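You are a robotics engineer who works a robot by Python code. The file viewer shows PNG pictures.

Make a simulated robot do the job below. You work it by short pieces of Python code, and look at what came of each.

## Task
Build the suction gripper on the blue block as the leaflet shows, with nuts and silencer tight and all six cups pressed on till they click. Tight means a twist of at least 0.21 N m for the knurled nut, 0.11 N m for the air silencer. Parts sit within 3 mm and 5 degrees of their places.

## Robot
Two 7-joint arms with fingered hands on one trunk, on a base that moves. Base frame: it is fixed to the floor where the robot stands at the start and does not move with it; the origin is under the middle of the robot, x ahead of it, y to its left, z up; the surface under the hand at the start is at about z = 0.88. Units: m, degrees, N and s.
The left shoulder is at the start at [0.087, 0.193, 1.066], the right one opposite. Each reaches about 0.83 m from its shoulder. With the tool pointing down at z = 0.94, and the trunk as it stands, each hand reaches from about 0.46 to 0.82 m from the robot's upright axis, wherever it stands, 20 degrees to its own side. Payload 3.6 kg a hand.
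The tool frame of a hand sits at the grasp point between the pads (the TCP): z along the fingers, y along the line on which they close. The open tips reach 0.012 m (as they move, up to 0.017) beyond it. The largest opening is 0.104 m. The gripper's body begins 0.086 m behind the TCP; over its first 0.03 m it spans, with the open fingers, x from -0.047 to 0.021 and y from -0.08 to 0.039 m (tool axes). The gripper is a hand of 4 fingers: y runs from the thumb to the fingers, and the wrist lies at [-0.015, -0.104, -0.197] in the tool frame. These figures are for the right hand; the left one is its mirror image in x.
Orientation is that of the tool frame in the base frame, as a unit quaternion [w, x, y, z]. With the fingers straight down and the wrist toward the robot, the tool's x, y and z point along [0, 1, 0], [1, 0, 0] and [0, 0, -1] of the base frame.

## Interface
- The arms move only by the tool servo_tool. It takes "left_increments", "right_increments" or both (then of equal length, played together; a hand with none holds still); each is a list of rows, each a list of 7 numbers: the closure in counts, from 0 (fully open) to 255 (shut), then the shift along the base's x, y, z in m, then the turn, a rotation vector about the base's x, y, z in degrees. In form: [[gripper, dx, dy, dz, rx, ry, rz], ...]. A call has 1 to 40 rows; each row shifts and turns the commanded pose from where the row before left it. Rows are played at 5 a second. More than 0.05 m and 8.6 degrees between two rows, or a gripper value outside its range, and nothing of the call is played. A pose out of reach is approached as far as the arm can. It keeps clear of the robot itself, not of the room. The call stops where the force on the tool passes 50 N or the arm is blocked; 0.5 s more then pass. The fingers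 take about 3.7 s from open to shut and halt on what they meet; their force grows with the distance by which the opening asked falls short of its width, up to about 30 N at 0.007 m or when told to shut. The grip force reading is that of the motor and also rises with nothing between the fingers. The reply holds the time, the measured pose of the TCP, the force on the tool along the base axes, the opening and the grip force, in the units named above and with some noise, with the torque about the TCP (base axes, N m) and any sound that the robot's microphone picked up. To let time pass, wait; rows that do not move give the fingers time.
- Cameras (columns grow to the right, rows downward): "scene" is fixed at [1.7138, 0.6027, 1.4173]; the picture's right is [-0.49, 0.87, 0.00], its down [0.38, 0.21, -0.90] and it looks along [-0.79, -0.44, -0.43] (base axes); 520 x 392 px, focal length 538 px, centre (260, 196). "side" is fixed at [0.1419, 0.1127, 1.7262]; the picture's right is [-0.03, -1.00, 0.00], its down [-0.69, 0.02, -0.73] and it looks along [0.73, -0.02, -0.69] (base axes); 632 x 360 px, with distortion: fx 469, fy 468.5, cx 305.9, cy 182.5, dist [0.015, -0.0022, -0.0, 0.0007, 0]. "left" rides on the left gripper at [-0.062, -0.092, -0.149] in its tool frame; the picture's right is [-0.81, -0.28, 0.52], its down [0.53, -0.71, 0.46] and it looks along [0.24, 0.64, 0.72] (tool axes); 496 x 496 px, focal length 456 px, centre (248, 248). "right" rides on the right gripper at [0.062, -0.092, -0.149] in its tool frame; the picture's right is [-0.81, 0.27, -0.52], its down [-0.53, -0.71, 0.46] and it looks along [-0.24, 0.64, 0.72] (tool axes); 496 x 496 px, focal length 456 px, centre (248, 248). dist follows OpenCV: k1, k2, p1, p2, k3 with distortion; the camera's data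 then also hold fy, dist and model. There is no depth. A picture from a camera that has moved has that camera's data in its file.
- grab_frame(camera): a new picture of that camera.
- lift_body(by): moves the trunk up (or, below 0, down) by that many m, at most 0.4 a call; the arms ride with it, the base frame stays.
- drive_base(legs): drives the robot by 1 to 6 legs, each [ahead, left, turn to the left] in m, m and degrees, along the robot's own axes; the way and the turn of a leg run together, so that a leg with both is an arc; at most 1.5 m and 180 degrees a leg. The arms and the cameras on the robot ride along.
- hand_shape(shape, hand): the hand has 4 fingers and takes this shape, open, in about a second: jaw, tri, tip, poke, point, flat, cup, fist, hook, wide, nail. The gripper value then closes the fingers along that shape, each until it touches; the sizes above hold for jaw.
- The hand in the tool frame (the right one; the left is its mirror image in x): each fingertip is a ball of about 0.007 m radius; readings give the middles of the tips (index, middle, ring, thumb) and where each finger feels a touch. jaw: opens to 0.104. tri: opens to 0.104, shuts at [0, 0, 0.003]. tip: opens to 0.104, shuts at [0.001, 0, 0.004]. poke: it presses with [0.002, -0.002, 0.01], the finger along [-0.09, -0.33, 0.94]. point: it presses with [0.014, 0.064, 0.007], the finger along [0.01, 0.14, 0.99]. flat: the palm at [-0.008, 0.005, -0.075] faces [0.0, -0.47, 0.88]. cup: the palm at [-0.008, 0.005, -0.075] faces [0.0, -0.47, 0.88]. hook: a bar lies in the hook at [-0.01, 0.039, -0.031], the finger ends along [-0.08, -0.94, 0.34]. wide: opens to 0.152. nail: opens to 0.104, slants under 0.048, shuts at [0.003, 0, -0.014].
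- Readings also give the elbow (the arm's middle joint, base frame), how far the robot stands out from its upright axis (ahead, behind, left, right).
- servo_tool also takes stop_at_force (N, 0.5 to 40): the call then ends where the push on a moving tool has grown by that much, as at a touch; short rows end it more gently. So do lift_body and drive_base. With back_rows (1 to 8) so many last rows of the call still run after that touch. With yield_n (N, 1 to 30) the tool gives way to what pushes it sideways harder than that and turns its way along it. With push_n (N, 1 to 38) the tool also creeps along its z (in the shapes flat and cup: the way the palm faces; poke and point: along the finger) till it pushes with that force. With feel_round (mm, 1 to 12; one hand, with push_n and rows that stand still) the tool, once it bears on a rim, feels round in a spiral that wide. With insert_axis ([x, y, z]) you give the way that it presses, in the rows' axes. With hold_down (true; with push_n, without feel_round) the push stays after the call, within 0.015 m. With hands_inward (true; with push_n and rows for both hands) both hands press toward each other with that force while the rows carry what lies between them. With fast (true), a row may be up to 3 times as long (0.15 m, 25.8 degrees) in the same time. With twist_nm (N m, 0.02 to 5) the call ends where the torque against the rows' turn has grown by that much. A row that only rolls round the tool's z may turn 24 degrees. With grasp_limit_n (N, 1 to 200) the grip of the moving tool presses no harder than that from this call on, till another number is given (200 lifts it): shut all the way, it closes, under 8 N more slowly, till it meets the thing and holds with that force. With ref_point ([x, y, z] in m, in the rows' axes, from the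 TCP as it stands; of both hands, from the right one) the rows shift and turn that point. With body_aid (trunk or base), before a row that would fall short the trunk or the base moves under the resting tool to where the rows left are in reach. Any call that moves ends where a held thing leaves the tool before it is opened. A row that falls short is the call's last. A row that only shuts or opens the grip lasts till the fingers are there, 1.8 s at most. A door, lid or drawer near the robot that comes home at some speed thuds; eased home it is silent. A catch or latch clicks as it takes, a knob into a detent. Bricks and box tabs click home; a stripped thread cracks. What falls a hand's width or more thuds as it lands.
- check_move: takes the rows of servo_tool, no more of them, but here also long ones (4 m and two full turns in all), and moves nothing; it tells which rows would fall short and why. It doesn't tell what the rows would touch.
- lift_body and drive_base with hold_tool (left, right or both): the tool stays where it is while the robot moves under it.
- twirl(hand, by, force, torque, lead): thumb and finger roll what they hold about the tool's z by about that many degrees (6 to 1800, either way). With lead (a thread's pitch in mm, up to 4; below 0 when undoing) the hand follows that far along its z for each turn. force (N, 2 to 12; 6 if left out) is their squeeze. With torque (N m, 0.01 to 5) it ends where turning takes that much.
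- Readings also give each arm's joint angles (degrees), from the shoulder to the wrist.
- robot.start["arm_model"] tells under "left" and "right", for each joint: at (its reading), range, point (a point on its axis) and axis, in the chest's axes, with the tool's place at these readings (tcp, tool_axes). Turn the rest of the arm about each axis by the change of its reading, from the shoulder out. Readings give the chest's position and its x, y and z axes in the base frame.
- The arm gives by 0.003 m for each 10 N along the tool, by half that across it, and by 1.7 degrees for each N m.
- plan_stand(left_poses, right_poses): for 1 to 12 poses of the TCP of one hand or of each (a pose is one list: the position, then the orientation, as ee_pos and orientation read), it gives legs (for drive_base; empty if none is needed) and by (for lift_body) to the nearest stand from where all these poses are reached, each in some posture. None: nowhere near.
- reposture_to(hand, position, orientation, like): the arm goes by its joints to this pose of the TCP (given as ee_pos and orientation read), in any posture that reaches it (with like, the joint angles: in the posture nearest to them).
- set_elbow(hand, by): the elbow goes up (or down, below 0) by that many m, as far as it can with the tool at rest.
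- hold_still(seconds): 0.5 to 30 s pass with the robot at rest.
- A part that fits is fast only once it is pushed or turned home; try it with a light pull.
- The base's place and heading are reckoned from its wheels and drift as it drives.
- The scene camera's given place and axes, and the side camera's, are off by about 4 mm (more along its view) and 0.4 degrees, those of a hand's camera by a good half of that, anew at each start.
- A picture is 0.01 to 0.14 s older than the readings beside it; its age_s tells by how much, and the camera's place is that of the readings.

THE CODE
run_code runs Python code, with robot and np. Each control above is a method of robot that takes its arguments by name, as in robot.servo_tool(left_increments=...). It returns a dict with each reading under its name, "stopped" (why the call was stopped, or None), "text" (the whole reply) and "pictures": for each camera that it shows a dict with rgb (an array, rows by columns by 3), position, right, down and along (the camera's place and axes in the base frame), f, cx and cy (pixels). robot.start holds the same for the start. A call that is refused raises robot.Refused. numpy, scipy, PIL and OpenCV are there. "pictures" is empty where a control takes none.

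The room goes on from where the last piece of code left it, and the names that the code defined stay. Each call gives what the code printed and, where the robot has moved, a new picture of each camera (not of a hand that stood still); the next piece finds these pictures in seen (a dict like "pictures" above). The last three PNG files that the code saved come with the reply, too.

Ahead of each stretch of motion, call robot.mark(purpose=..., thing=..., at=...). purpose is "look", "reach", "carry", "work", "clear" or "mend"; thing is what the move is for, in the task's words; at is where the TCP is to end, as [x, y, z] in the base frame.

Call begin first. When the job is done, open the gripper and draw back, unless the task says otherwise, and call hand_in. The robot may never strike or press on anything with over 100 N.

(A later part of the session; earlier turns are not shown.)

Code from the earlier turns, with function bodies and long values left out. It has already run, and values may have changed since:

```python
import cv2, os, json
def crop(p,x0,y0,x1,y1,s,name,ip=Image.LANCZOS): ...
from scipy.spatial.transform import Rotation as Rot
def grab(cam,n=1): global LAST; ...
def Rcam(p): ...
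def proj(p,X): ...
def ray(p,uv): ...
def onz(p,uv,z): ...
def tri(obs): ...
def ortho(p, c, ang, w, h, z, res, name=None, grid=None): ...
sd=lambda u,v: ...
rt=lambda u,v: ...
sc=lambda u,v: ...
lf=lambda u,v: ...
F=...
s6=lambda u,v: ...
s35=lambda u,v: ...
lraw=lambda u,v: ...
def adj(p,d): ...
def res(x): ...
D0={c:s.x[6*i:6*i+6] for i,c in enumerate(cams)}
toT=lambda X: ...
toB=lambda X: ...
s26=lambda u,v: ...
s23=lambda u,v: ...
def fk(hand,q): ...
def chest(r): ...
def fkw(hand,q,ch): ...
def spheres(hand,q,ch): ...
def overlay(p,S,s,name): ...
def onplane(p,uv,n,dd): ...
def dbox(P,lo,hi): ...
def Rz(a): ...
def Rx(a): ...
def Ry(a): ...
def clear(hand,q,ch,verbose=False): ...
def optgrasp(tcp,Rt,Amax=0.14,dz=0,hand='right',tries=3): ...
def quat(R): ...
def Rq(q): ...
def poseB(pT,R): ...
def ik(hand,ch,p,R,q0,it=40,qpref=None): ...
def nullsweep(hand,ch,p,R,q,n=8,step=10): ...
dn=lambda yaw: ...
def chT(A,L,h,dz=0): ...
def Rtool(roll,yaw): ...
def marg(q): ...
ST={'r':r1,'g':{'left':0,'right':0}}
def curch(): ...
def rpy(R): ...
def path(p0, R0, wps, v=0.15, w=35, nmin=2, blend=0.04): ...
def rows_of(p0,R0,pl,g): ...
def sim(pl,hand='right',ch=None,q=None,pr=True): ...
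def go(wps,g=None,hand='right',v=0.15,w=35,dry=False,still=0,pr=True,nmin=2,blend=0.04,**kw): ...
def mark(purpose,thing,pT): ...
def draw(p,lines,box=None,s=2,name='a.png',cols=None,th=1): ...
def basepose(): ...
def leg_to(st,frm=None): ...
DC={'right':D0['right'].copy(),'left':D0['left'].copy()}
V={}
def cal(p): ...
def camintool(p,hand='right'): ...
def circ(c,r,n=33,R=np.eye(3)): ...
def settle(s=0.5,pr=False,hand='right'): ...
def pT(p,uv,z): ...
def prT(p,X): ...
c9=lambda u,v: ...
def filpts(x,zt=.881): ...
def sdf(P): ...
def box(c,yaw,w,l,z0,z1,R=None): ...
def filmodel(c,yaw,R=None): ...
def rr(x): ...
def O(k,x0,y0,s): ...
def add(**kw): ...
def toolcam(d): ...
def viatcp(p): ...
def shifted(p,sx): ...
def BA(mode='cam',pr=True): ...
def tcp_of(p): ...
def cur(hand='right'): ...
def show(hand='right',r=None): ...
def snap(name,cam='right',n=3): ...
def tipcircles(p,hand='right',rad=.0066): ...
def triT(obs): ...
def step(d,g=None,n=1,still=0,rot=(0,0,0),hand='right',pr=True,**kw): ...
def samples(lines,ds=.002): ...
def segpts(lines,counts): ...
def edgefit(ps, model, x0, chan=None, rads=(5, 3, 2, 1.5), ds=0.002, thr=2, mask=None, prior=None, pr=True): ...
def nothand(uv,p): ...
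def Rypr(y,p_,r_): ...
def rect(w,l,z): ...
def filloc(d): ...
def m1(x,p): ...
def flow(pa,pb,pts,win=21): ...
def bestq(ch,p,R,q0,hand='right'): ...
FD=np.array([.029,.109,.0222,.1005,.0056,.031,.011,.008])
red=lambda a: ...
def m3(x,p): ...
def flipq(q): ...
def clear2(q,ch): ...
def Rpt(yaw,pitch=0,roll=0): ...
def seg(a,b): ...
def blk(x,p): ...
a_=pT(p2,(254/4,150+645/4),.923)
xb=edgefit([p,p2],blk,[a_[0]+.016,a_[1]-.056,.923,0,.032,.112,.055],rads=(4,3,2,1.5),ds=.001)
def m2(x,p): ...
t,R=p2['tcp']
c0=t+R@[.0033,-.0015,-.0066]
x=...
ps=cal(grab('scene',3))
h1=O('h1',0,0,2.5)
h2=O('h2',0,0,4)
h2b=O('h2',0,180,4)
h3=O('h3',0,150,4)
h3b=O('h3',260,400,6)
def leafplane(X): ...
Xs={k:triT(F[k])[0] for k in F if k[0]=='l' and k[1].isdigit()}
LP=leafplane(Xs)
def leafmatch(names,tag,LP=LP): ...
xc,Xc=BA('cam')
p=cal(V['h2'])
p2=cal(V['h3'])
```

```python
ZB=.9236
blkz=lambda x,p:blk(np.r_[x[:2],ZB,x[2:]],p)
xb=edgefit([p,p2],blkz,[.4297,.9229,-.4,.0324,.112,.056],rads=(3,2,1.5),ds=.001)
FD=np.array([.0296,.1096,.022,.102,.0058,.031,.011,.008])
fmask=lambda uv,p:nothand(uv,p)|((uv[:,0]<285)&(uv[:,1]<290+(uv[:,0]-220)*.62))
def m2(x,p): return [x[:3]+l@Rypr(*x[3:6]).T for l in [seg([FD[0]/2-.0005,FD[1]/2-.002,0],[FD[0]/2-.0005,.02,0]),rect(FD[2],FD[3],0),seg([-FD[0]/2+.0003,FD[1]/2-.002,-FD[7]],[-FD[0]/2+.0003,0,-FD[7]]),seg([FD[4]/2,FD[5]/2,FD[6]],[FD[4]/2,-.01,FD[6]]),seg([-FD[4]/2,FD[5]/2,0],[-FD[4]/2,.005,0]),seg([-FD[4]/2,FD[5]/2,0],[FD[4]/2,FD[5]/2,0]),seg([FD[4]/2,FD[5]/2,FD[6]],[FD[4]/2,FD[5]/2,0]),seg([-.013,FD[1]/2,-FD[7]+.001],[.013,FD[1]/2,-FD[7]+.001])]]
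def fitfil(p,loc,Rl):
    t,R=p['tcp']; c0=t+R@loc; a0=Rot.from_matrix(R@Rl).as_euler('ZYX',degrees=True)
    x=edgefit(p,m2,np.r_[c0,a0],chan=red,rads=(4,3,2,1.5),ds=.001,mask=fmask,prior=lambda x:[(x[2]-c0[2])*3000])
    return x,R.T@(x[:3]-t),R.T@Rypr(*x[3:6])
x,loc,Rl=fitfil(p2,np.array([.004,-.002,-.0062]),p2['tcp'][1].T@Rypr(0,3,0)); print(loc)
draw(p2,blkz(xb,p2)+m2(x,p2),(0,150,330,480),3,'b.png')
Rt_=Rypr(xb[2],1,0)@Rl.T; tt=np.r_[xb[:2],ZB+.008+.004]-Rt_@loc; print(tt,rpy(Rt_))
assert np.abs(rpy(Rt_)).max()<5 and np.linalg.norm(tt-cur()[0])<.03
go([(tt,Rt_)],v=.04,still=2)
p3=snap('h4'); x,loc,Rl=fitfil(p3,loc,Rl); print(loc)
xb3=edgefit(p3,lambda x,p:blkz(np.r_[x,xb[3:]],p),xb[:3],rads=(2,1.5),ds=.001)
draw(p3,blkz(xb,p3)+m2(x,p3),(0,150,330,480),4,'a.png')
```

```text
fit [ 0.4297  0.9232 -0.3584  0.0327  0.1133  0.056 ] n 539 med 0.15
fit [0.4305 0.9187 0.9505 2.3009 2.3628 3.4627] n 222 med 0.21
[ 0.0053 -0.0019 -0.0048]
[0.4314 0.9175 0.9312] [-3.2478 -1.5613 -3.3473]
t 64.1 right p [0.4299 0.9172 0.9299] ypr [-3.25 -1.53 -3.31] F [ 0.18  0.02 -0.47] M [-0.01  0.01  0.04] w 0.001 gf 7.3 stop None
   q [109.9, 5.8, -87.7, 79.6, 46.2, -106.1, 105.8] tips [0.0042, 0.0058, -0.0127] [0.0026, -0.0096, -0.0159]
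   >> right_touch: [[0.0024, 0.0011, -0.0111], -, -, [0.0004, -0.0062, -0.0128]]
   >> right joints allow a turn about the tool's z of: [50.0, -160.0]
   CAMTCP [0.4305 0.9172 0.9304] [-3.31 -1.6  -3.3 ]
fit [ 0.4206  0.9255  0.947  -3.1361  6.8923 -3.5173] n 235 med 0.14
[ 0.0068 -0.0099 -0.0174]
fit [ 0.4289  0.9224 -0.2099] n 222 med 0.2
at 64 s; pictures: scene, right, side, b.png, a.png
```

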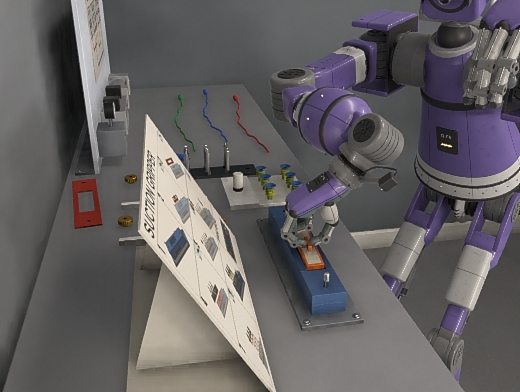

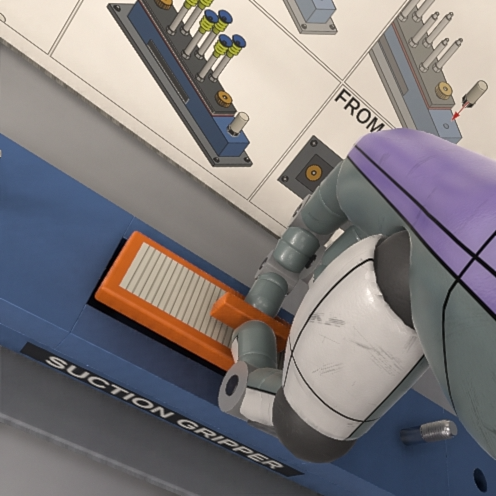

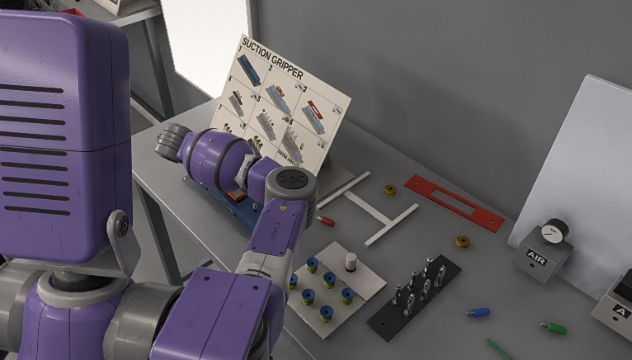

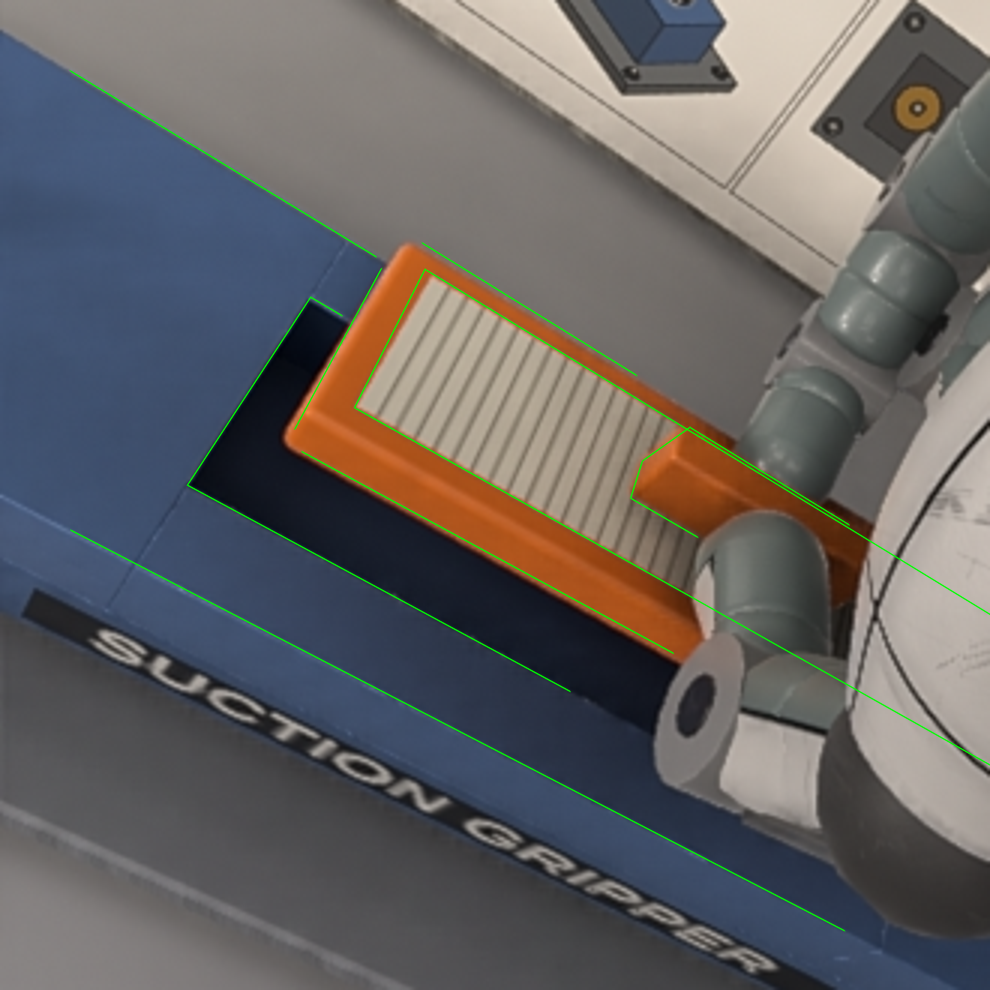

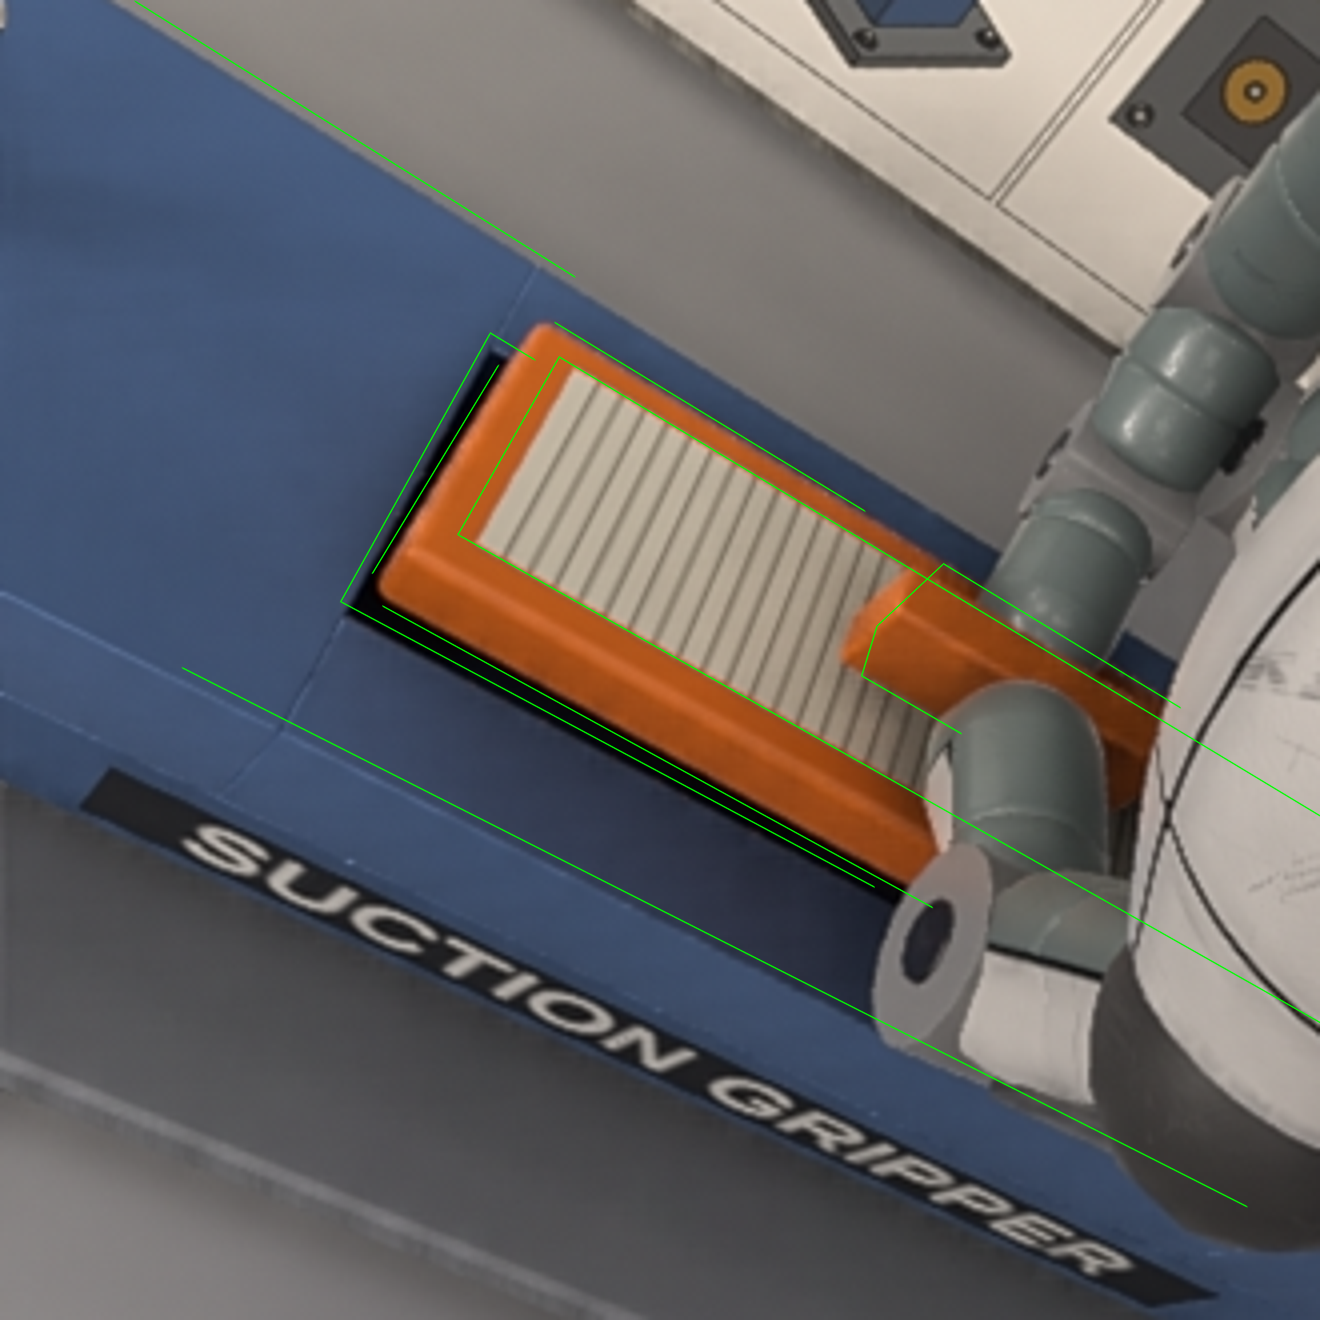

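```python
settle(pr=True); p4=snap('h5'); print(flow(p3,p4,[(313,173),(285,179),(216,160),(448,92),(40,360),(440,430)]))
h4=O('h4',0,150,4)
for k,o in {'l1':h4(1139,116),'l3':h4(1255,92),'l4':h4(866,39),'l5':h4(988,38)}.items():
    X=triT(F[k])[0]; print(k,X,prT(p3,X)[0]-o[1])
print(V['h3']['age_s'],V['h4']['age_s'])
crop(p4,0,150,330,480,4,'a.png')
```

```text
t 64.6 right p [0.4297 0.9173 0.9299] ypr [-3.25 -1.53 -3.31] F [0.46 0.13 0.02] M [ 0.    0.   -0.04] w 0.001 gf 7.7 stop None
   q [109.9, 5.8, -87.7, 79.6, 46.2, -106.1, 105.8] tips [0.0042, 0.0058, -0.0127] [0.0026, -0.0096, -0.0159]
   >> right_touch: [[0.0028, 0.0012, -0.0107], -, -, [0.0011, -0.0047, -0.0123]]
   CAMTCP [0.4303 0.9173 0.9304] [-3.26 -1.59 -3.27]
[[ 0.4503  0.0594]
 [ 0.5763  0.1   ]
 [ 0.6711  0.0937]
 [ 0.5796  0.2519]
 [ 1.0885 -0.3989]
 [ 0.5628 -0.0651]]
l1 [0.5564 0.909  0.9106] [-0.1433 -2.1426]
l3 [0.5626 0.8966 0.9227] [ 0.0723 -1.8387]
l4 [0.55   0.9502 0.8971] [-0.3395 -2.6407]
l5 [0.5546 0.935  0.9071] [ 0.3873 -2.1616]
0.112 0.108
at 65 s; pictures: scene, side, a.png
```

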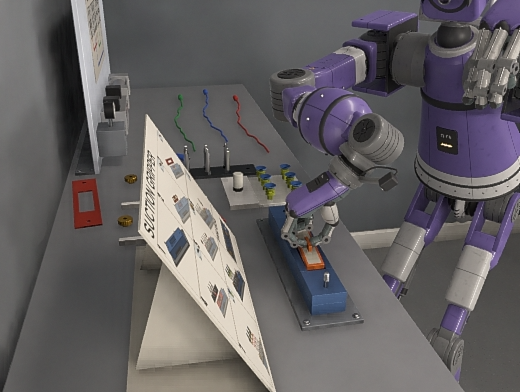

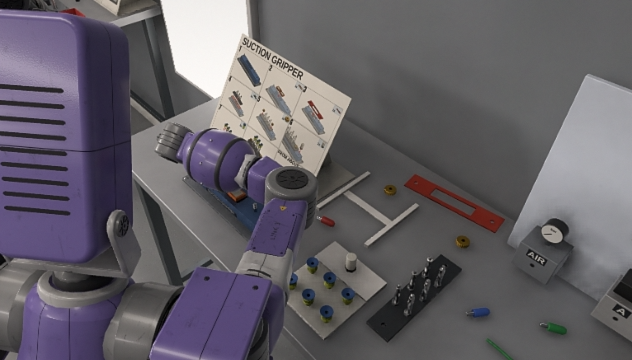

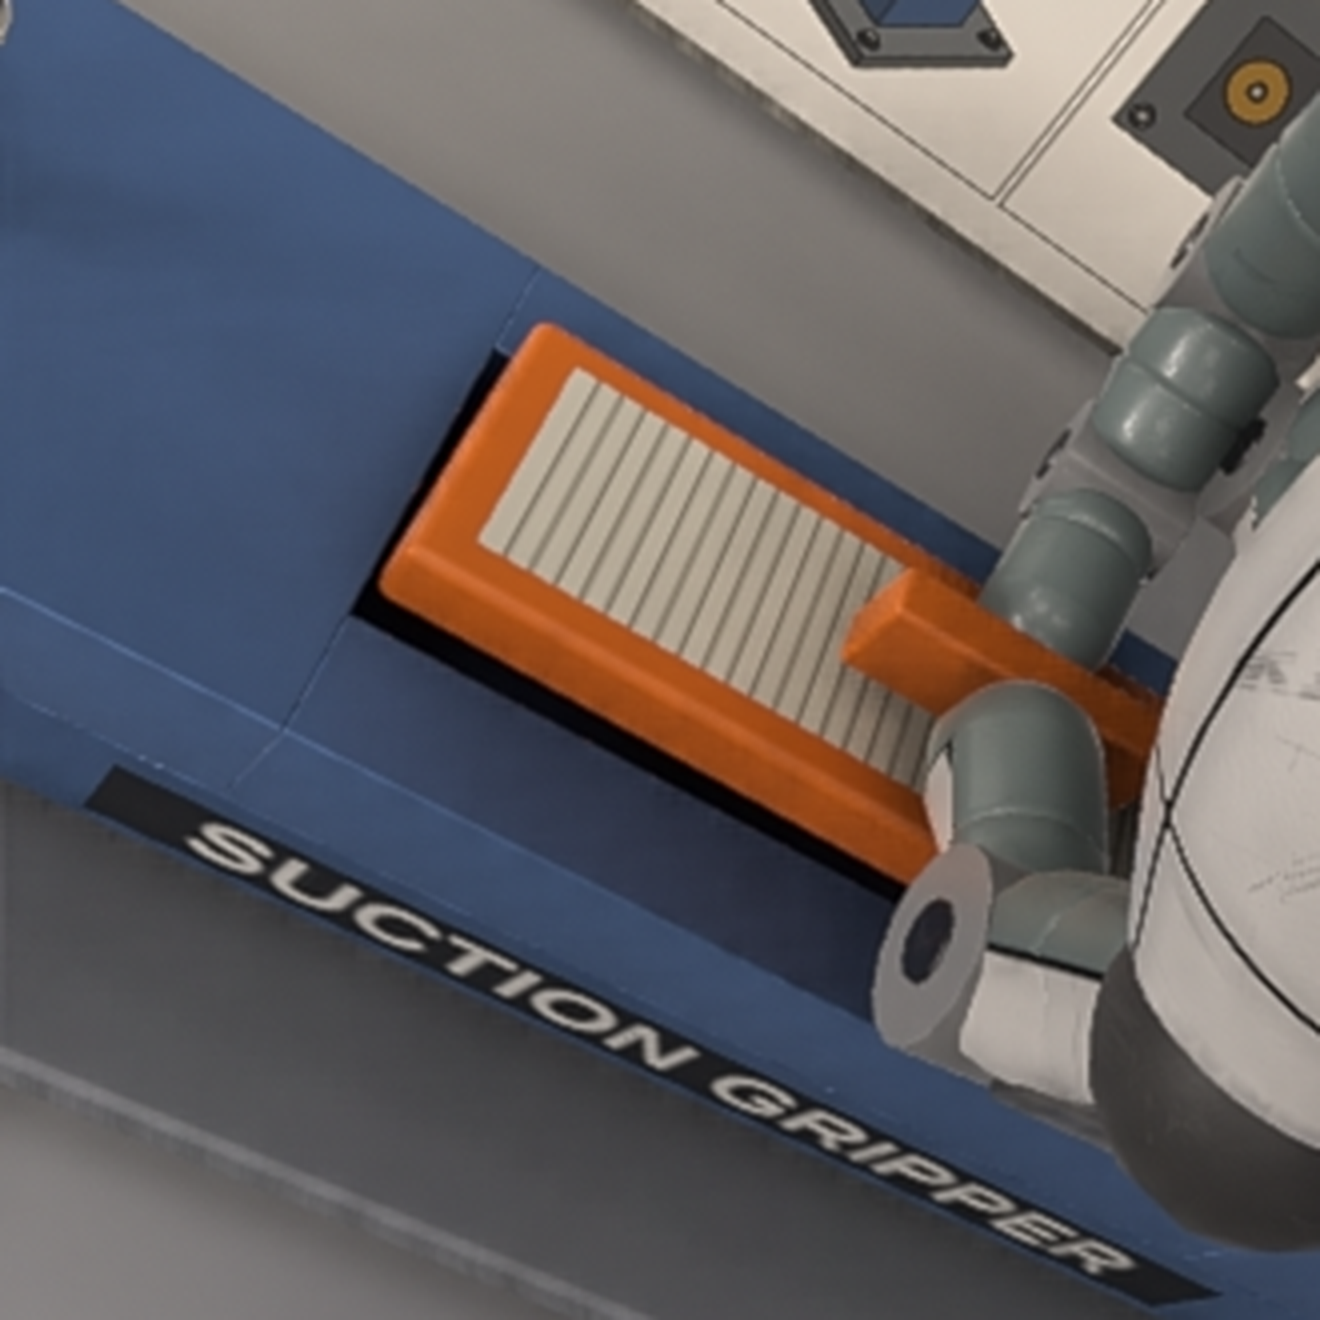

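```python
FD=np.array([.0296,.1096,.0222,.1006,.0058,.031,.011,.008])
tc=toolcam(DC['right']); h5=O('h5',0,150,4)
me=[onplane(tc,h5(*uv)[1],np.array([0,0,1.]),z) for uv,z in [((477,541),-.0068),((576,366),-.0056)]]; print(me,np.linalg.norm(me[0]-me[1])); mend=np.mean(me,0)
def pocket(p,x0):
    return edgefit(p,lambda x,p:blkz(np.r_[x,.0324,.1124,.056],p),x0,rads=(4,3,2,1.5),ds=.001)
xb=pocket(p4,[.4288,.922,-.3]); print(pT(p4,h5(351,613)[1],ZB),pT(p4,h5(498,349)[1],ZB))
Rt_=Rpt(-1.05,-2,0); tt=np.r_[xb[:2],ZB+.008+.0015]+Rz(xb[2])@[0,FD[3]/2,0]-Rt_@mend; print(tt,tt-cur()[0])
assert np.linalg.norm(tt-cur()[0])<.007
go([(tt,Rt_)],v=.02,w=8,still=3,stop_at_force=2)
p5=snap('h6'); xb=pocket(p5,xb); t,R=p5['tcp']; print('err',t+R@mend-(np.r_[xb[:2],ZB+.008]+Rz(xb[2])@[0,FD[3]/2,0]))
draw(p5,blkz(np.r_[xb,.0324,.1124,.056],p5),(0,150,330,480),4,'a.png')
ps=cal(grab('scene',3)); crop(ps,270,200,350,300,10,'c.png')
```

```text
[array([ 0.0553, -0.0142, -0.0068]), array([ 0.0556,  0.0076, -0.0056])] 0.02188585482368825
fit [ 0.4289  0.9214 -0.0981] n 212 med 0.21
[0.413  0.9788 0.9236] [0.445  0.9785 0.9236]
[0.4315 0.9162 0.927 ] [ 0.0011 -0.001  -0.0034]
t 66.4 right p [0.4313 0.9173 0.9285] ypr [-0.87 -1.66 -0.12] F [-0.02  0.34 -0.36] M [ 0.01  0.   -0.02] w 0.001 gf 8.2 stop None
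   q [109.0, 9.0, -87.5, 84.4, 44.4, -103.3, 106.7] tips [0.0042, 0.0058, -0.0127] [0.0026, -0.0096, -0.0159]
   >> right_touch: [[0.0014, 0.001, -0.0106], -, -, [0.0004, -0.005, -0.0111]]
   >> right joints allow a turn about the tool's z of: [70.0, -160.0]
   CAMTCP [0.4323 0.9154 0.9261] [-0.97 -1.77 -0.09]
fit [ 0.4284  0.9217 -0.0824] n 231 med 0.51
err [ 0.0013 -0.0011  0.0005]
at 66 s; pictures: scene, right, side, a.png, c.png
```

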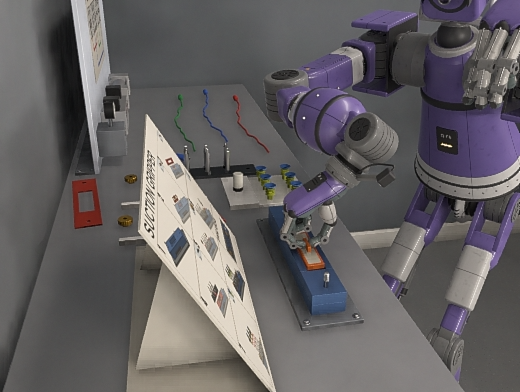

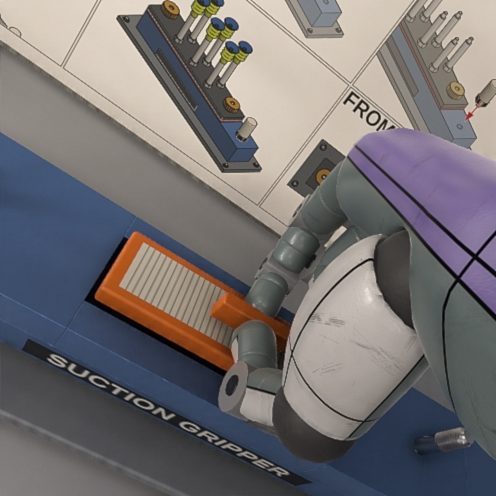

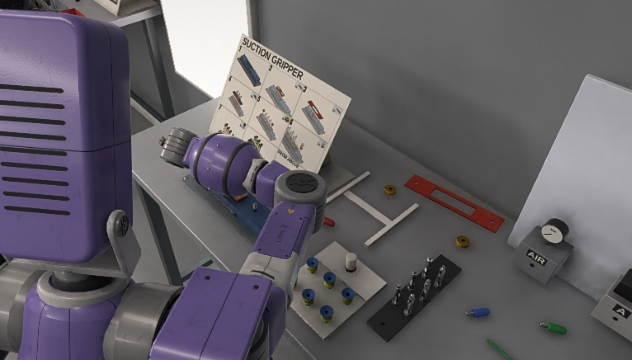

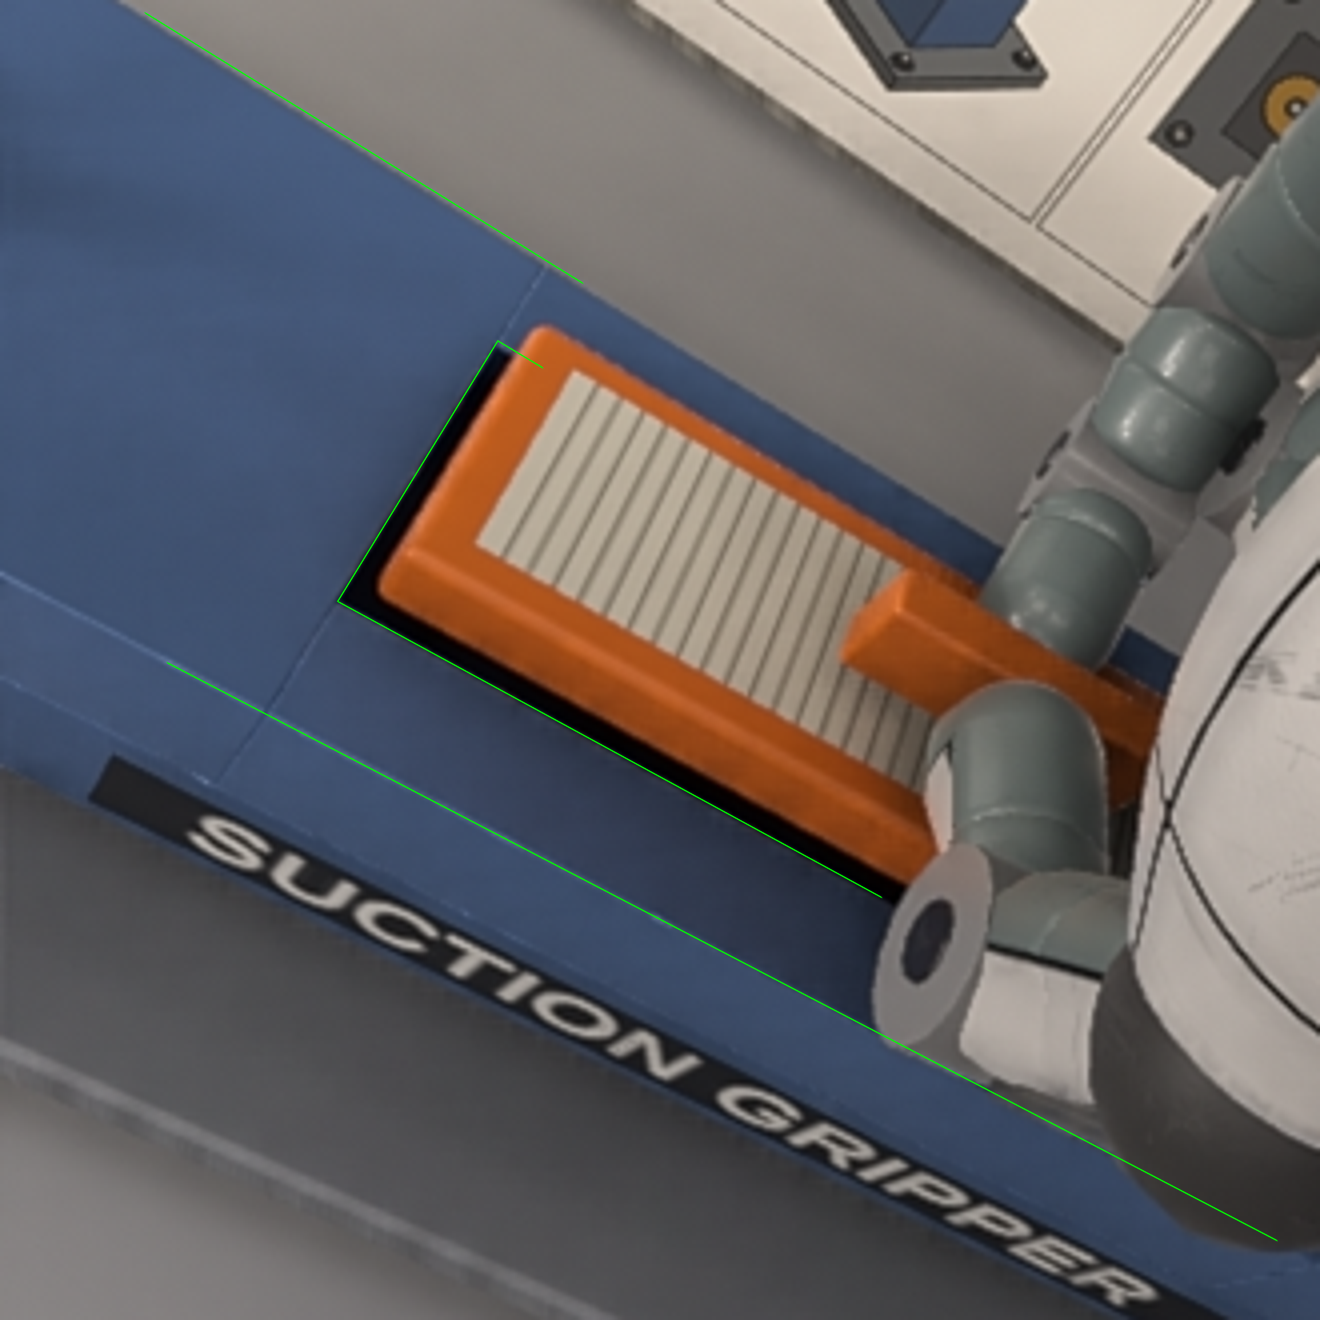

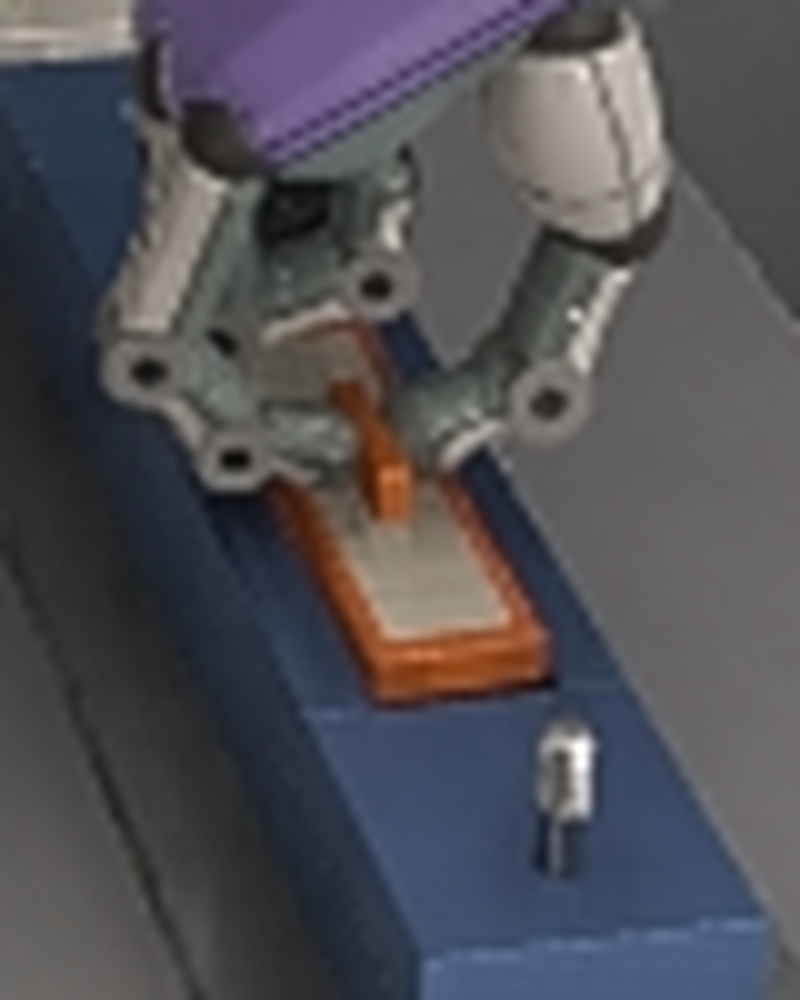

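```python
def steps(ds,g=None,hand='right',pr=True,**kw):
    g=ST['g'][hand] if g is None else g; gs=g if hasattr(g,'__len__') else [g]*len(ds)
    rows=[[float(gg)]+[float(x) for x in toB(np.array(d[:3],float))]+([float(x) for x in toB(np.array(d[3:],float))] if len(d)>3 else [0,0,0]) for d,gg in zip(ds,gs)]
    r=robot.servo_tool(**{hand+'_increments':rows},**kw); ST['r']=r; ST['g'][hand]=gs[-1]
    if pr: show(hand)
    return r
Z=[0,0,0]
steps([[-.0009,.0011,0]]+[[0,0,-.0015]]*6+[Z]*2,stop_at_force=1.5)
settle(pr=True)
p5=snap('h7'); crop(p5,0,150,330,480,4,'a.png')
ps=cal(grab('scene',3)); crop(ps,270,200,350,300,10,'c.png')
```

```text
t 68.4 right p [0.4309 0.9157 0.9182] ypr [-0.87 -1.66 -0.12] F [ 0.08  0.24 -0.18] M [-0.01  0.02  0.  ] w 0.001 gf 7.6 stop None
   q [108.0, 8.8, -87.9, 84.0, 43.5, -102.6, 107.1] tips [0.0042, 0.0058, -0.0127] [0.0026, -0.0096, -0.0159]
   >> right_touch: [[0.0017, 0.0, -0.0107], -, -, [0.0014, -0.0047, -0.0119]]
   >> right joints allow a turn about the tool's z of: [60.0, -160.0]
   CAMTCP [0.431  0.9154 0.919 ] [-0.97 -1.68 -0.03]
t 68.9 right p [0.4308 0.9157 0.9183] ypr [-0.87 -1.66 -0.12] F [-0.5   0.34 -0.45] M [-0.01  0.01  0.  ] w 0.001 gf 8.5 stop None
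   q [108.0, 8.8, -87.9, 84.0, 43.5, -102.7, 107.1] tips [0.0042, 0.0058, -0.0127] [0.0026, -0.0096, -0.0159]
   >> right_touch: [[0.0016, 0.0009, -0.0104], -, -, [0.0007, -0.0053, -0.0114]]
   CAMTCP [0.431  0.9155 0.9191] [-0.96 -1.68 -0.02]
at 69 s; pictures: scene, right, side, a.png, c.png
```

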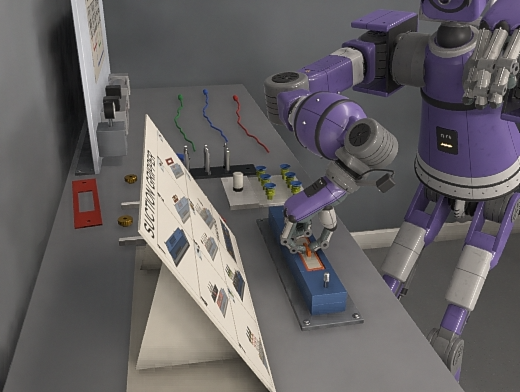

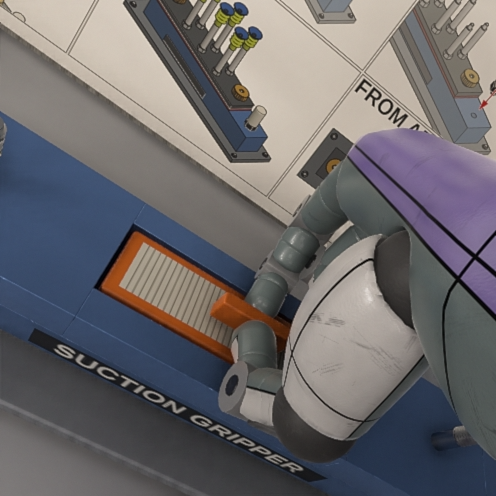

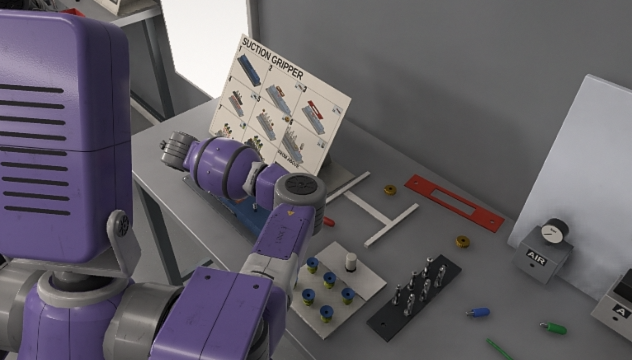

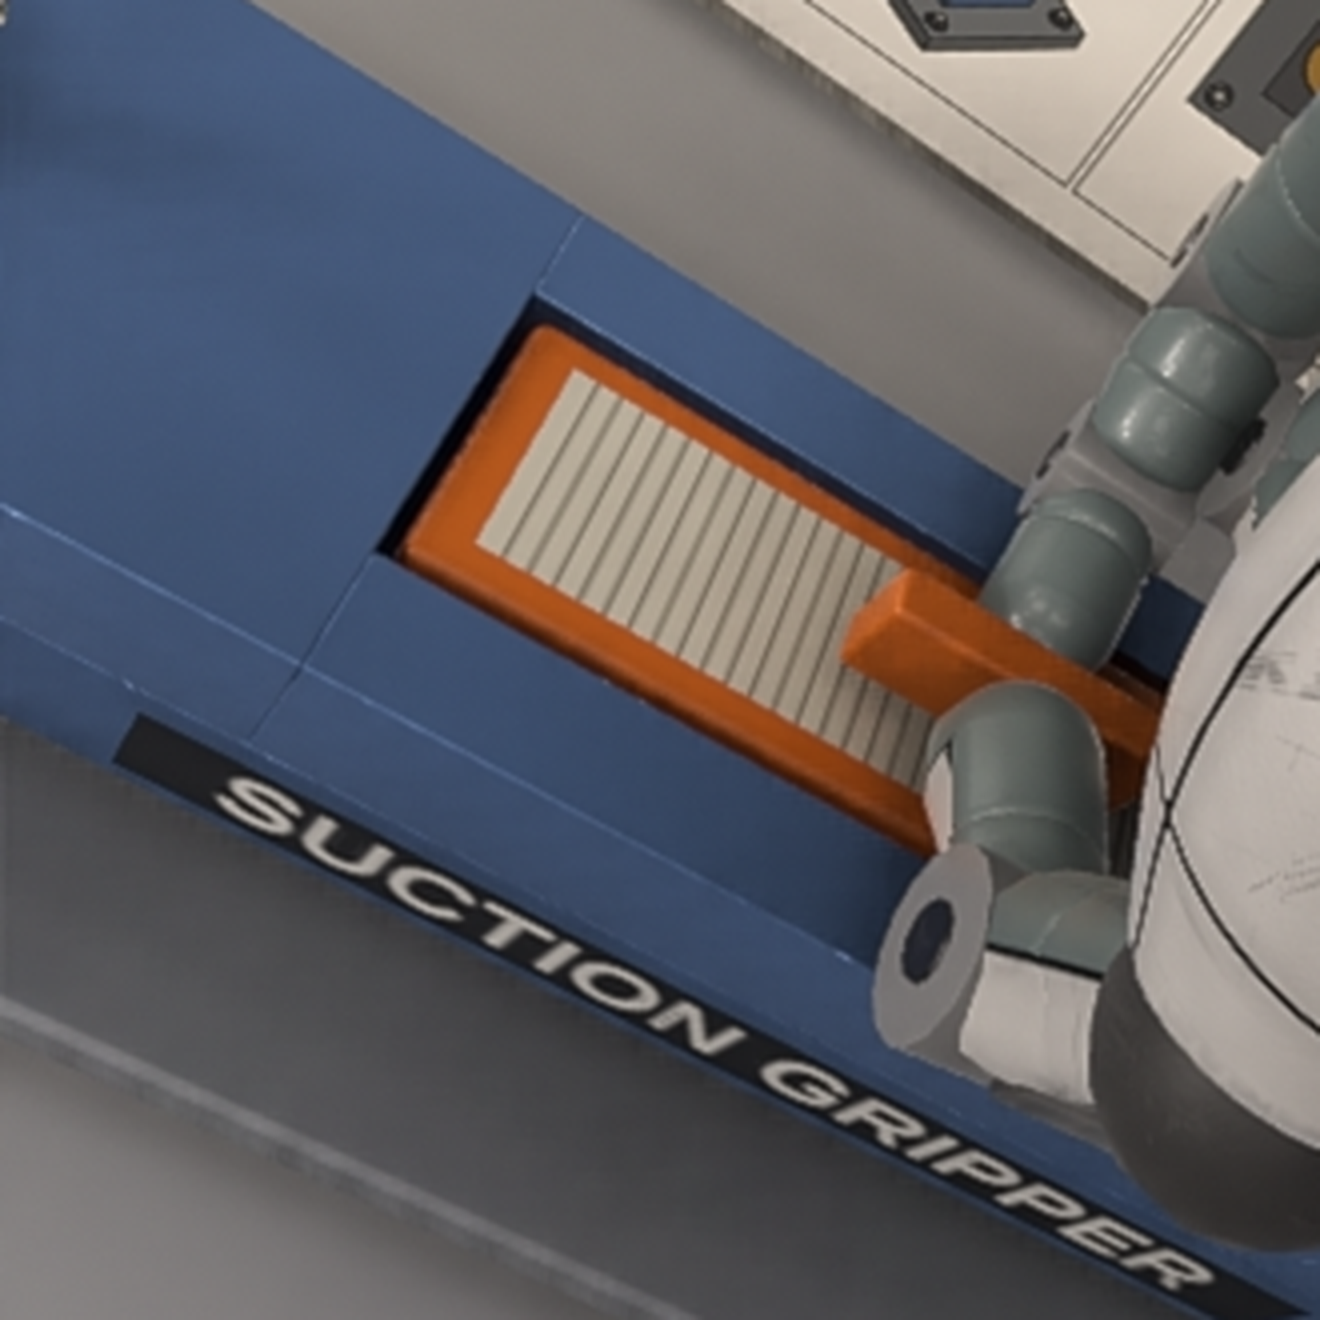

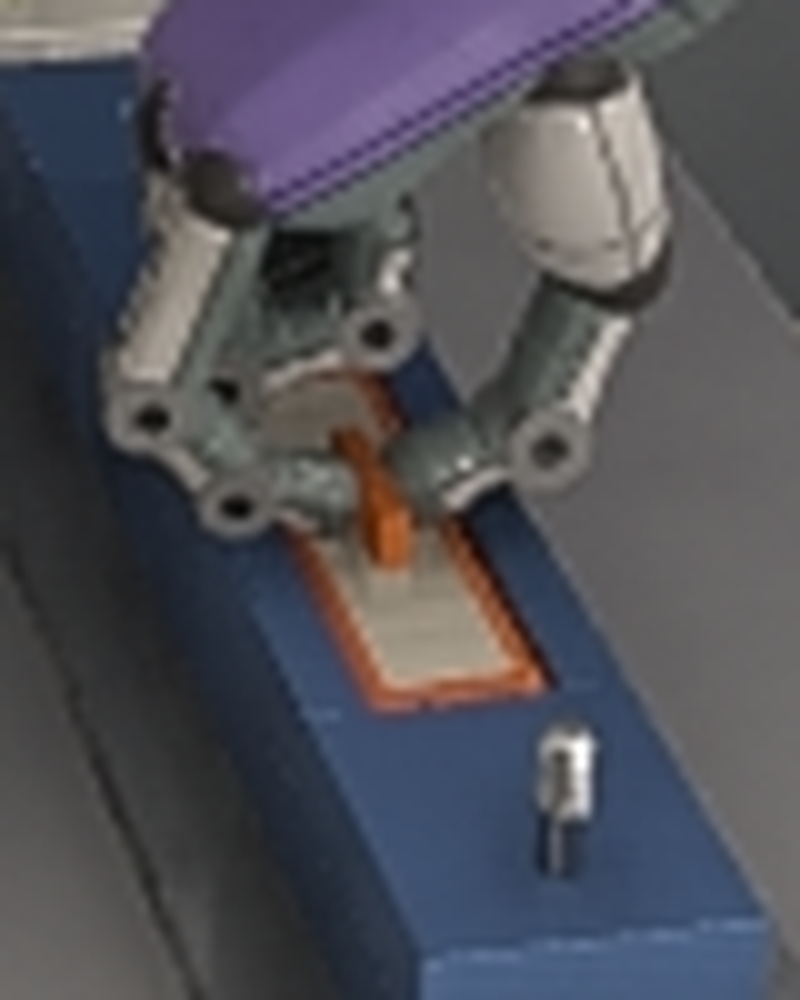

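```python
steps([[0,0,-.0015]]*3,stop_at_force=1.5)
t,R=cur(); mark('clear','filter insert',t+[0,0,.06])
steps([Z]*2,g=222,pr=False)
go([(t+[0,0,.02],None),(t+[0,-.003,.065],dn(2))],v=.08,still=2)
p=snap('h8'); crop(p,0,100,496,496,3,'a.png')
ps=cal(grab('scene',3)); crop(ps,270,200,350,300,10,'c.png')
```

```text
t 70.0 right p [0.4319 0.9168 0.9161] ypr [-0.87 -1.66 -0.12] F [ 0.25 -0.48  0.2 ] M [-0.01 -0.02 -0.01] w 0.0016 gf 8.2 stop stopped in row 3 (right hand): the force on the tool changed by as much as was asked; the commanded pose now lies on the row's line, as far along as the tool got
   q [107.8, 8.7, -87.9, 83.8, 43.4, -102.5, 107.0] tips [0.0059, 0.006, -0.0134] [0.0039, -0.0106, -0.0147]
   >> right_touch: [[0.0051, 0.0014, -0.0122], -, -, [0.0032, -0.0054, -0.0135]]
   >> right joints allow a turn about the tool's z of: [60.0, -160.0]
   >> stopped in row 3 (right hand): the force on the tool changed by as much as was asked; the commanded pose now lies on the row's line, as far along as the tool got
   CAMTCP [0.4324 0.9161 0.9166] [-1.03 -1.71 -0.05]
t 73.2 right p [0.431  0.9145 0.9819] ypr [ 1.82 -0.47 -0.06] F [ 0.25 -0.27 -0.04] M [0.01 0.   0.  ] w 0.0144 gf 0.1 stop None
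   q [115.7, 10.7, -86.2, 86.9, 51.5, -104.4, 103.6] tips [0.0036, 0.0146, -0.014] [0.0032, -0.015, -0.0154]
   >> right joints allow a turn about the tool's z of: [70.0, -160.0]
   CAMTCP [0.4307 0.9125 0.9818] [ 1.76 -0.52 -0.17]
at 73 s; pictures: scene, right, side, a.png, c.png
```

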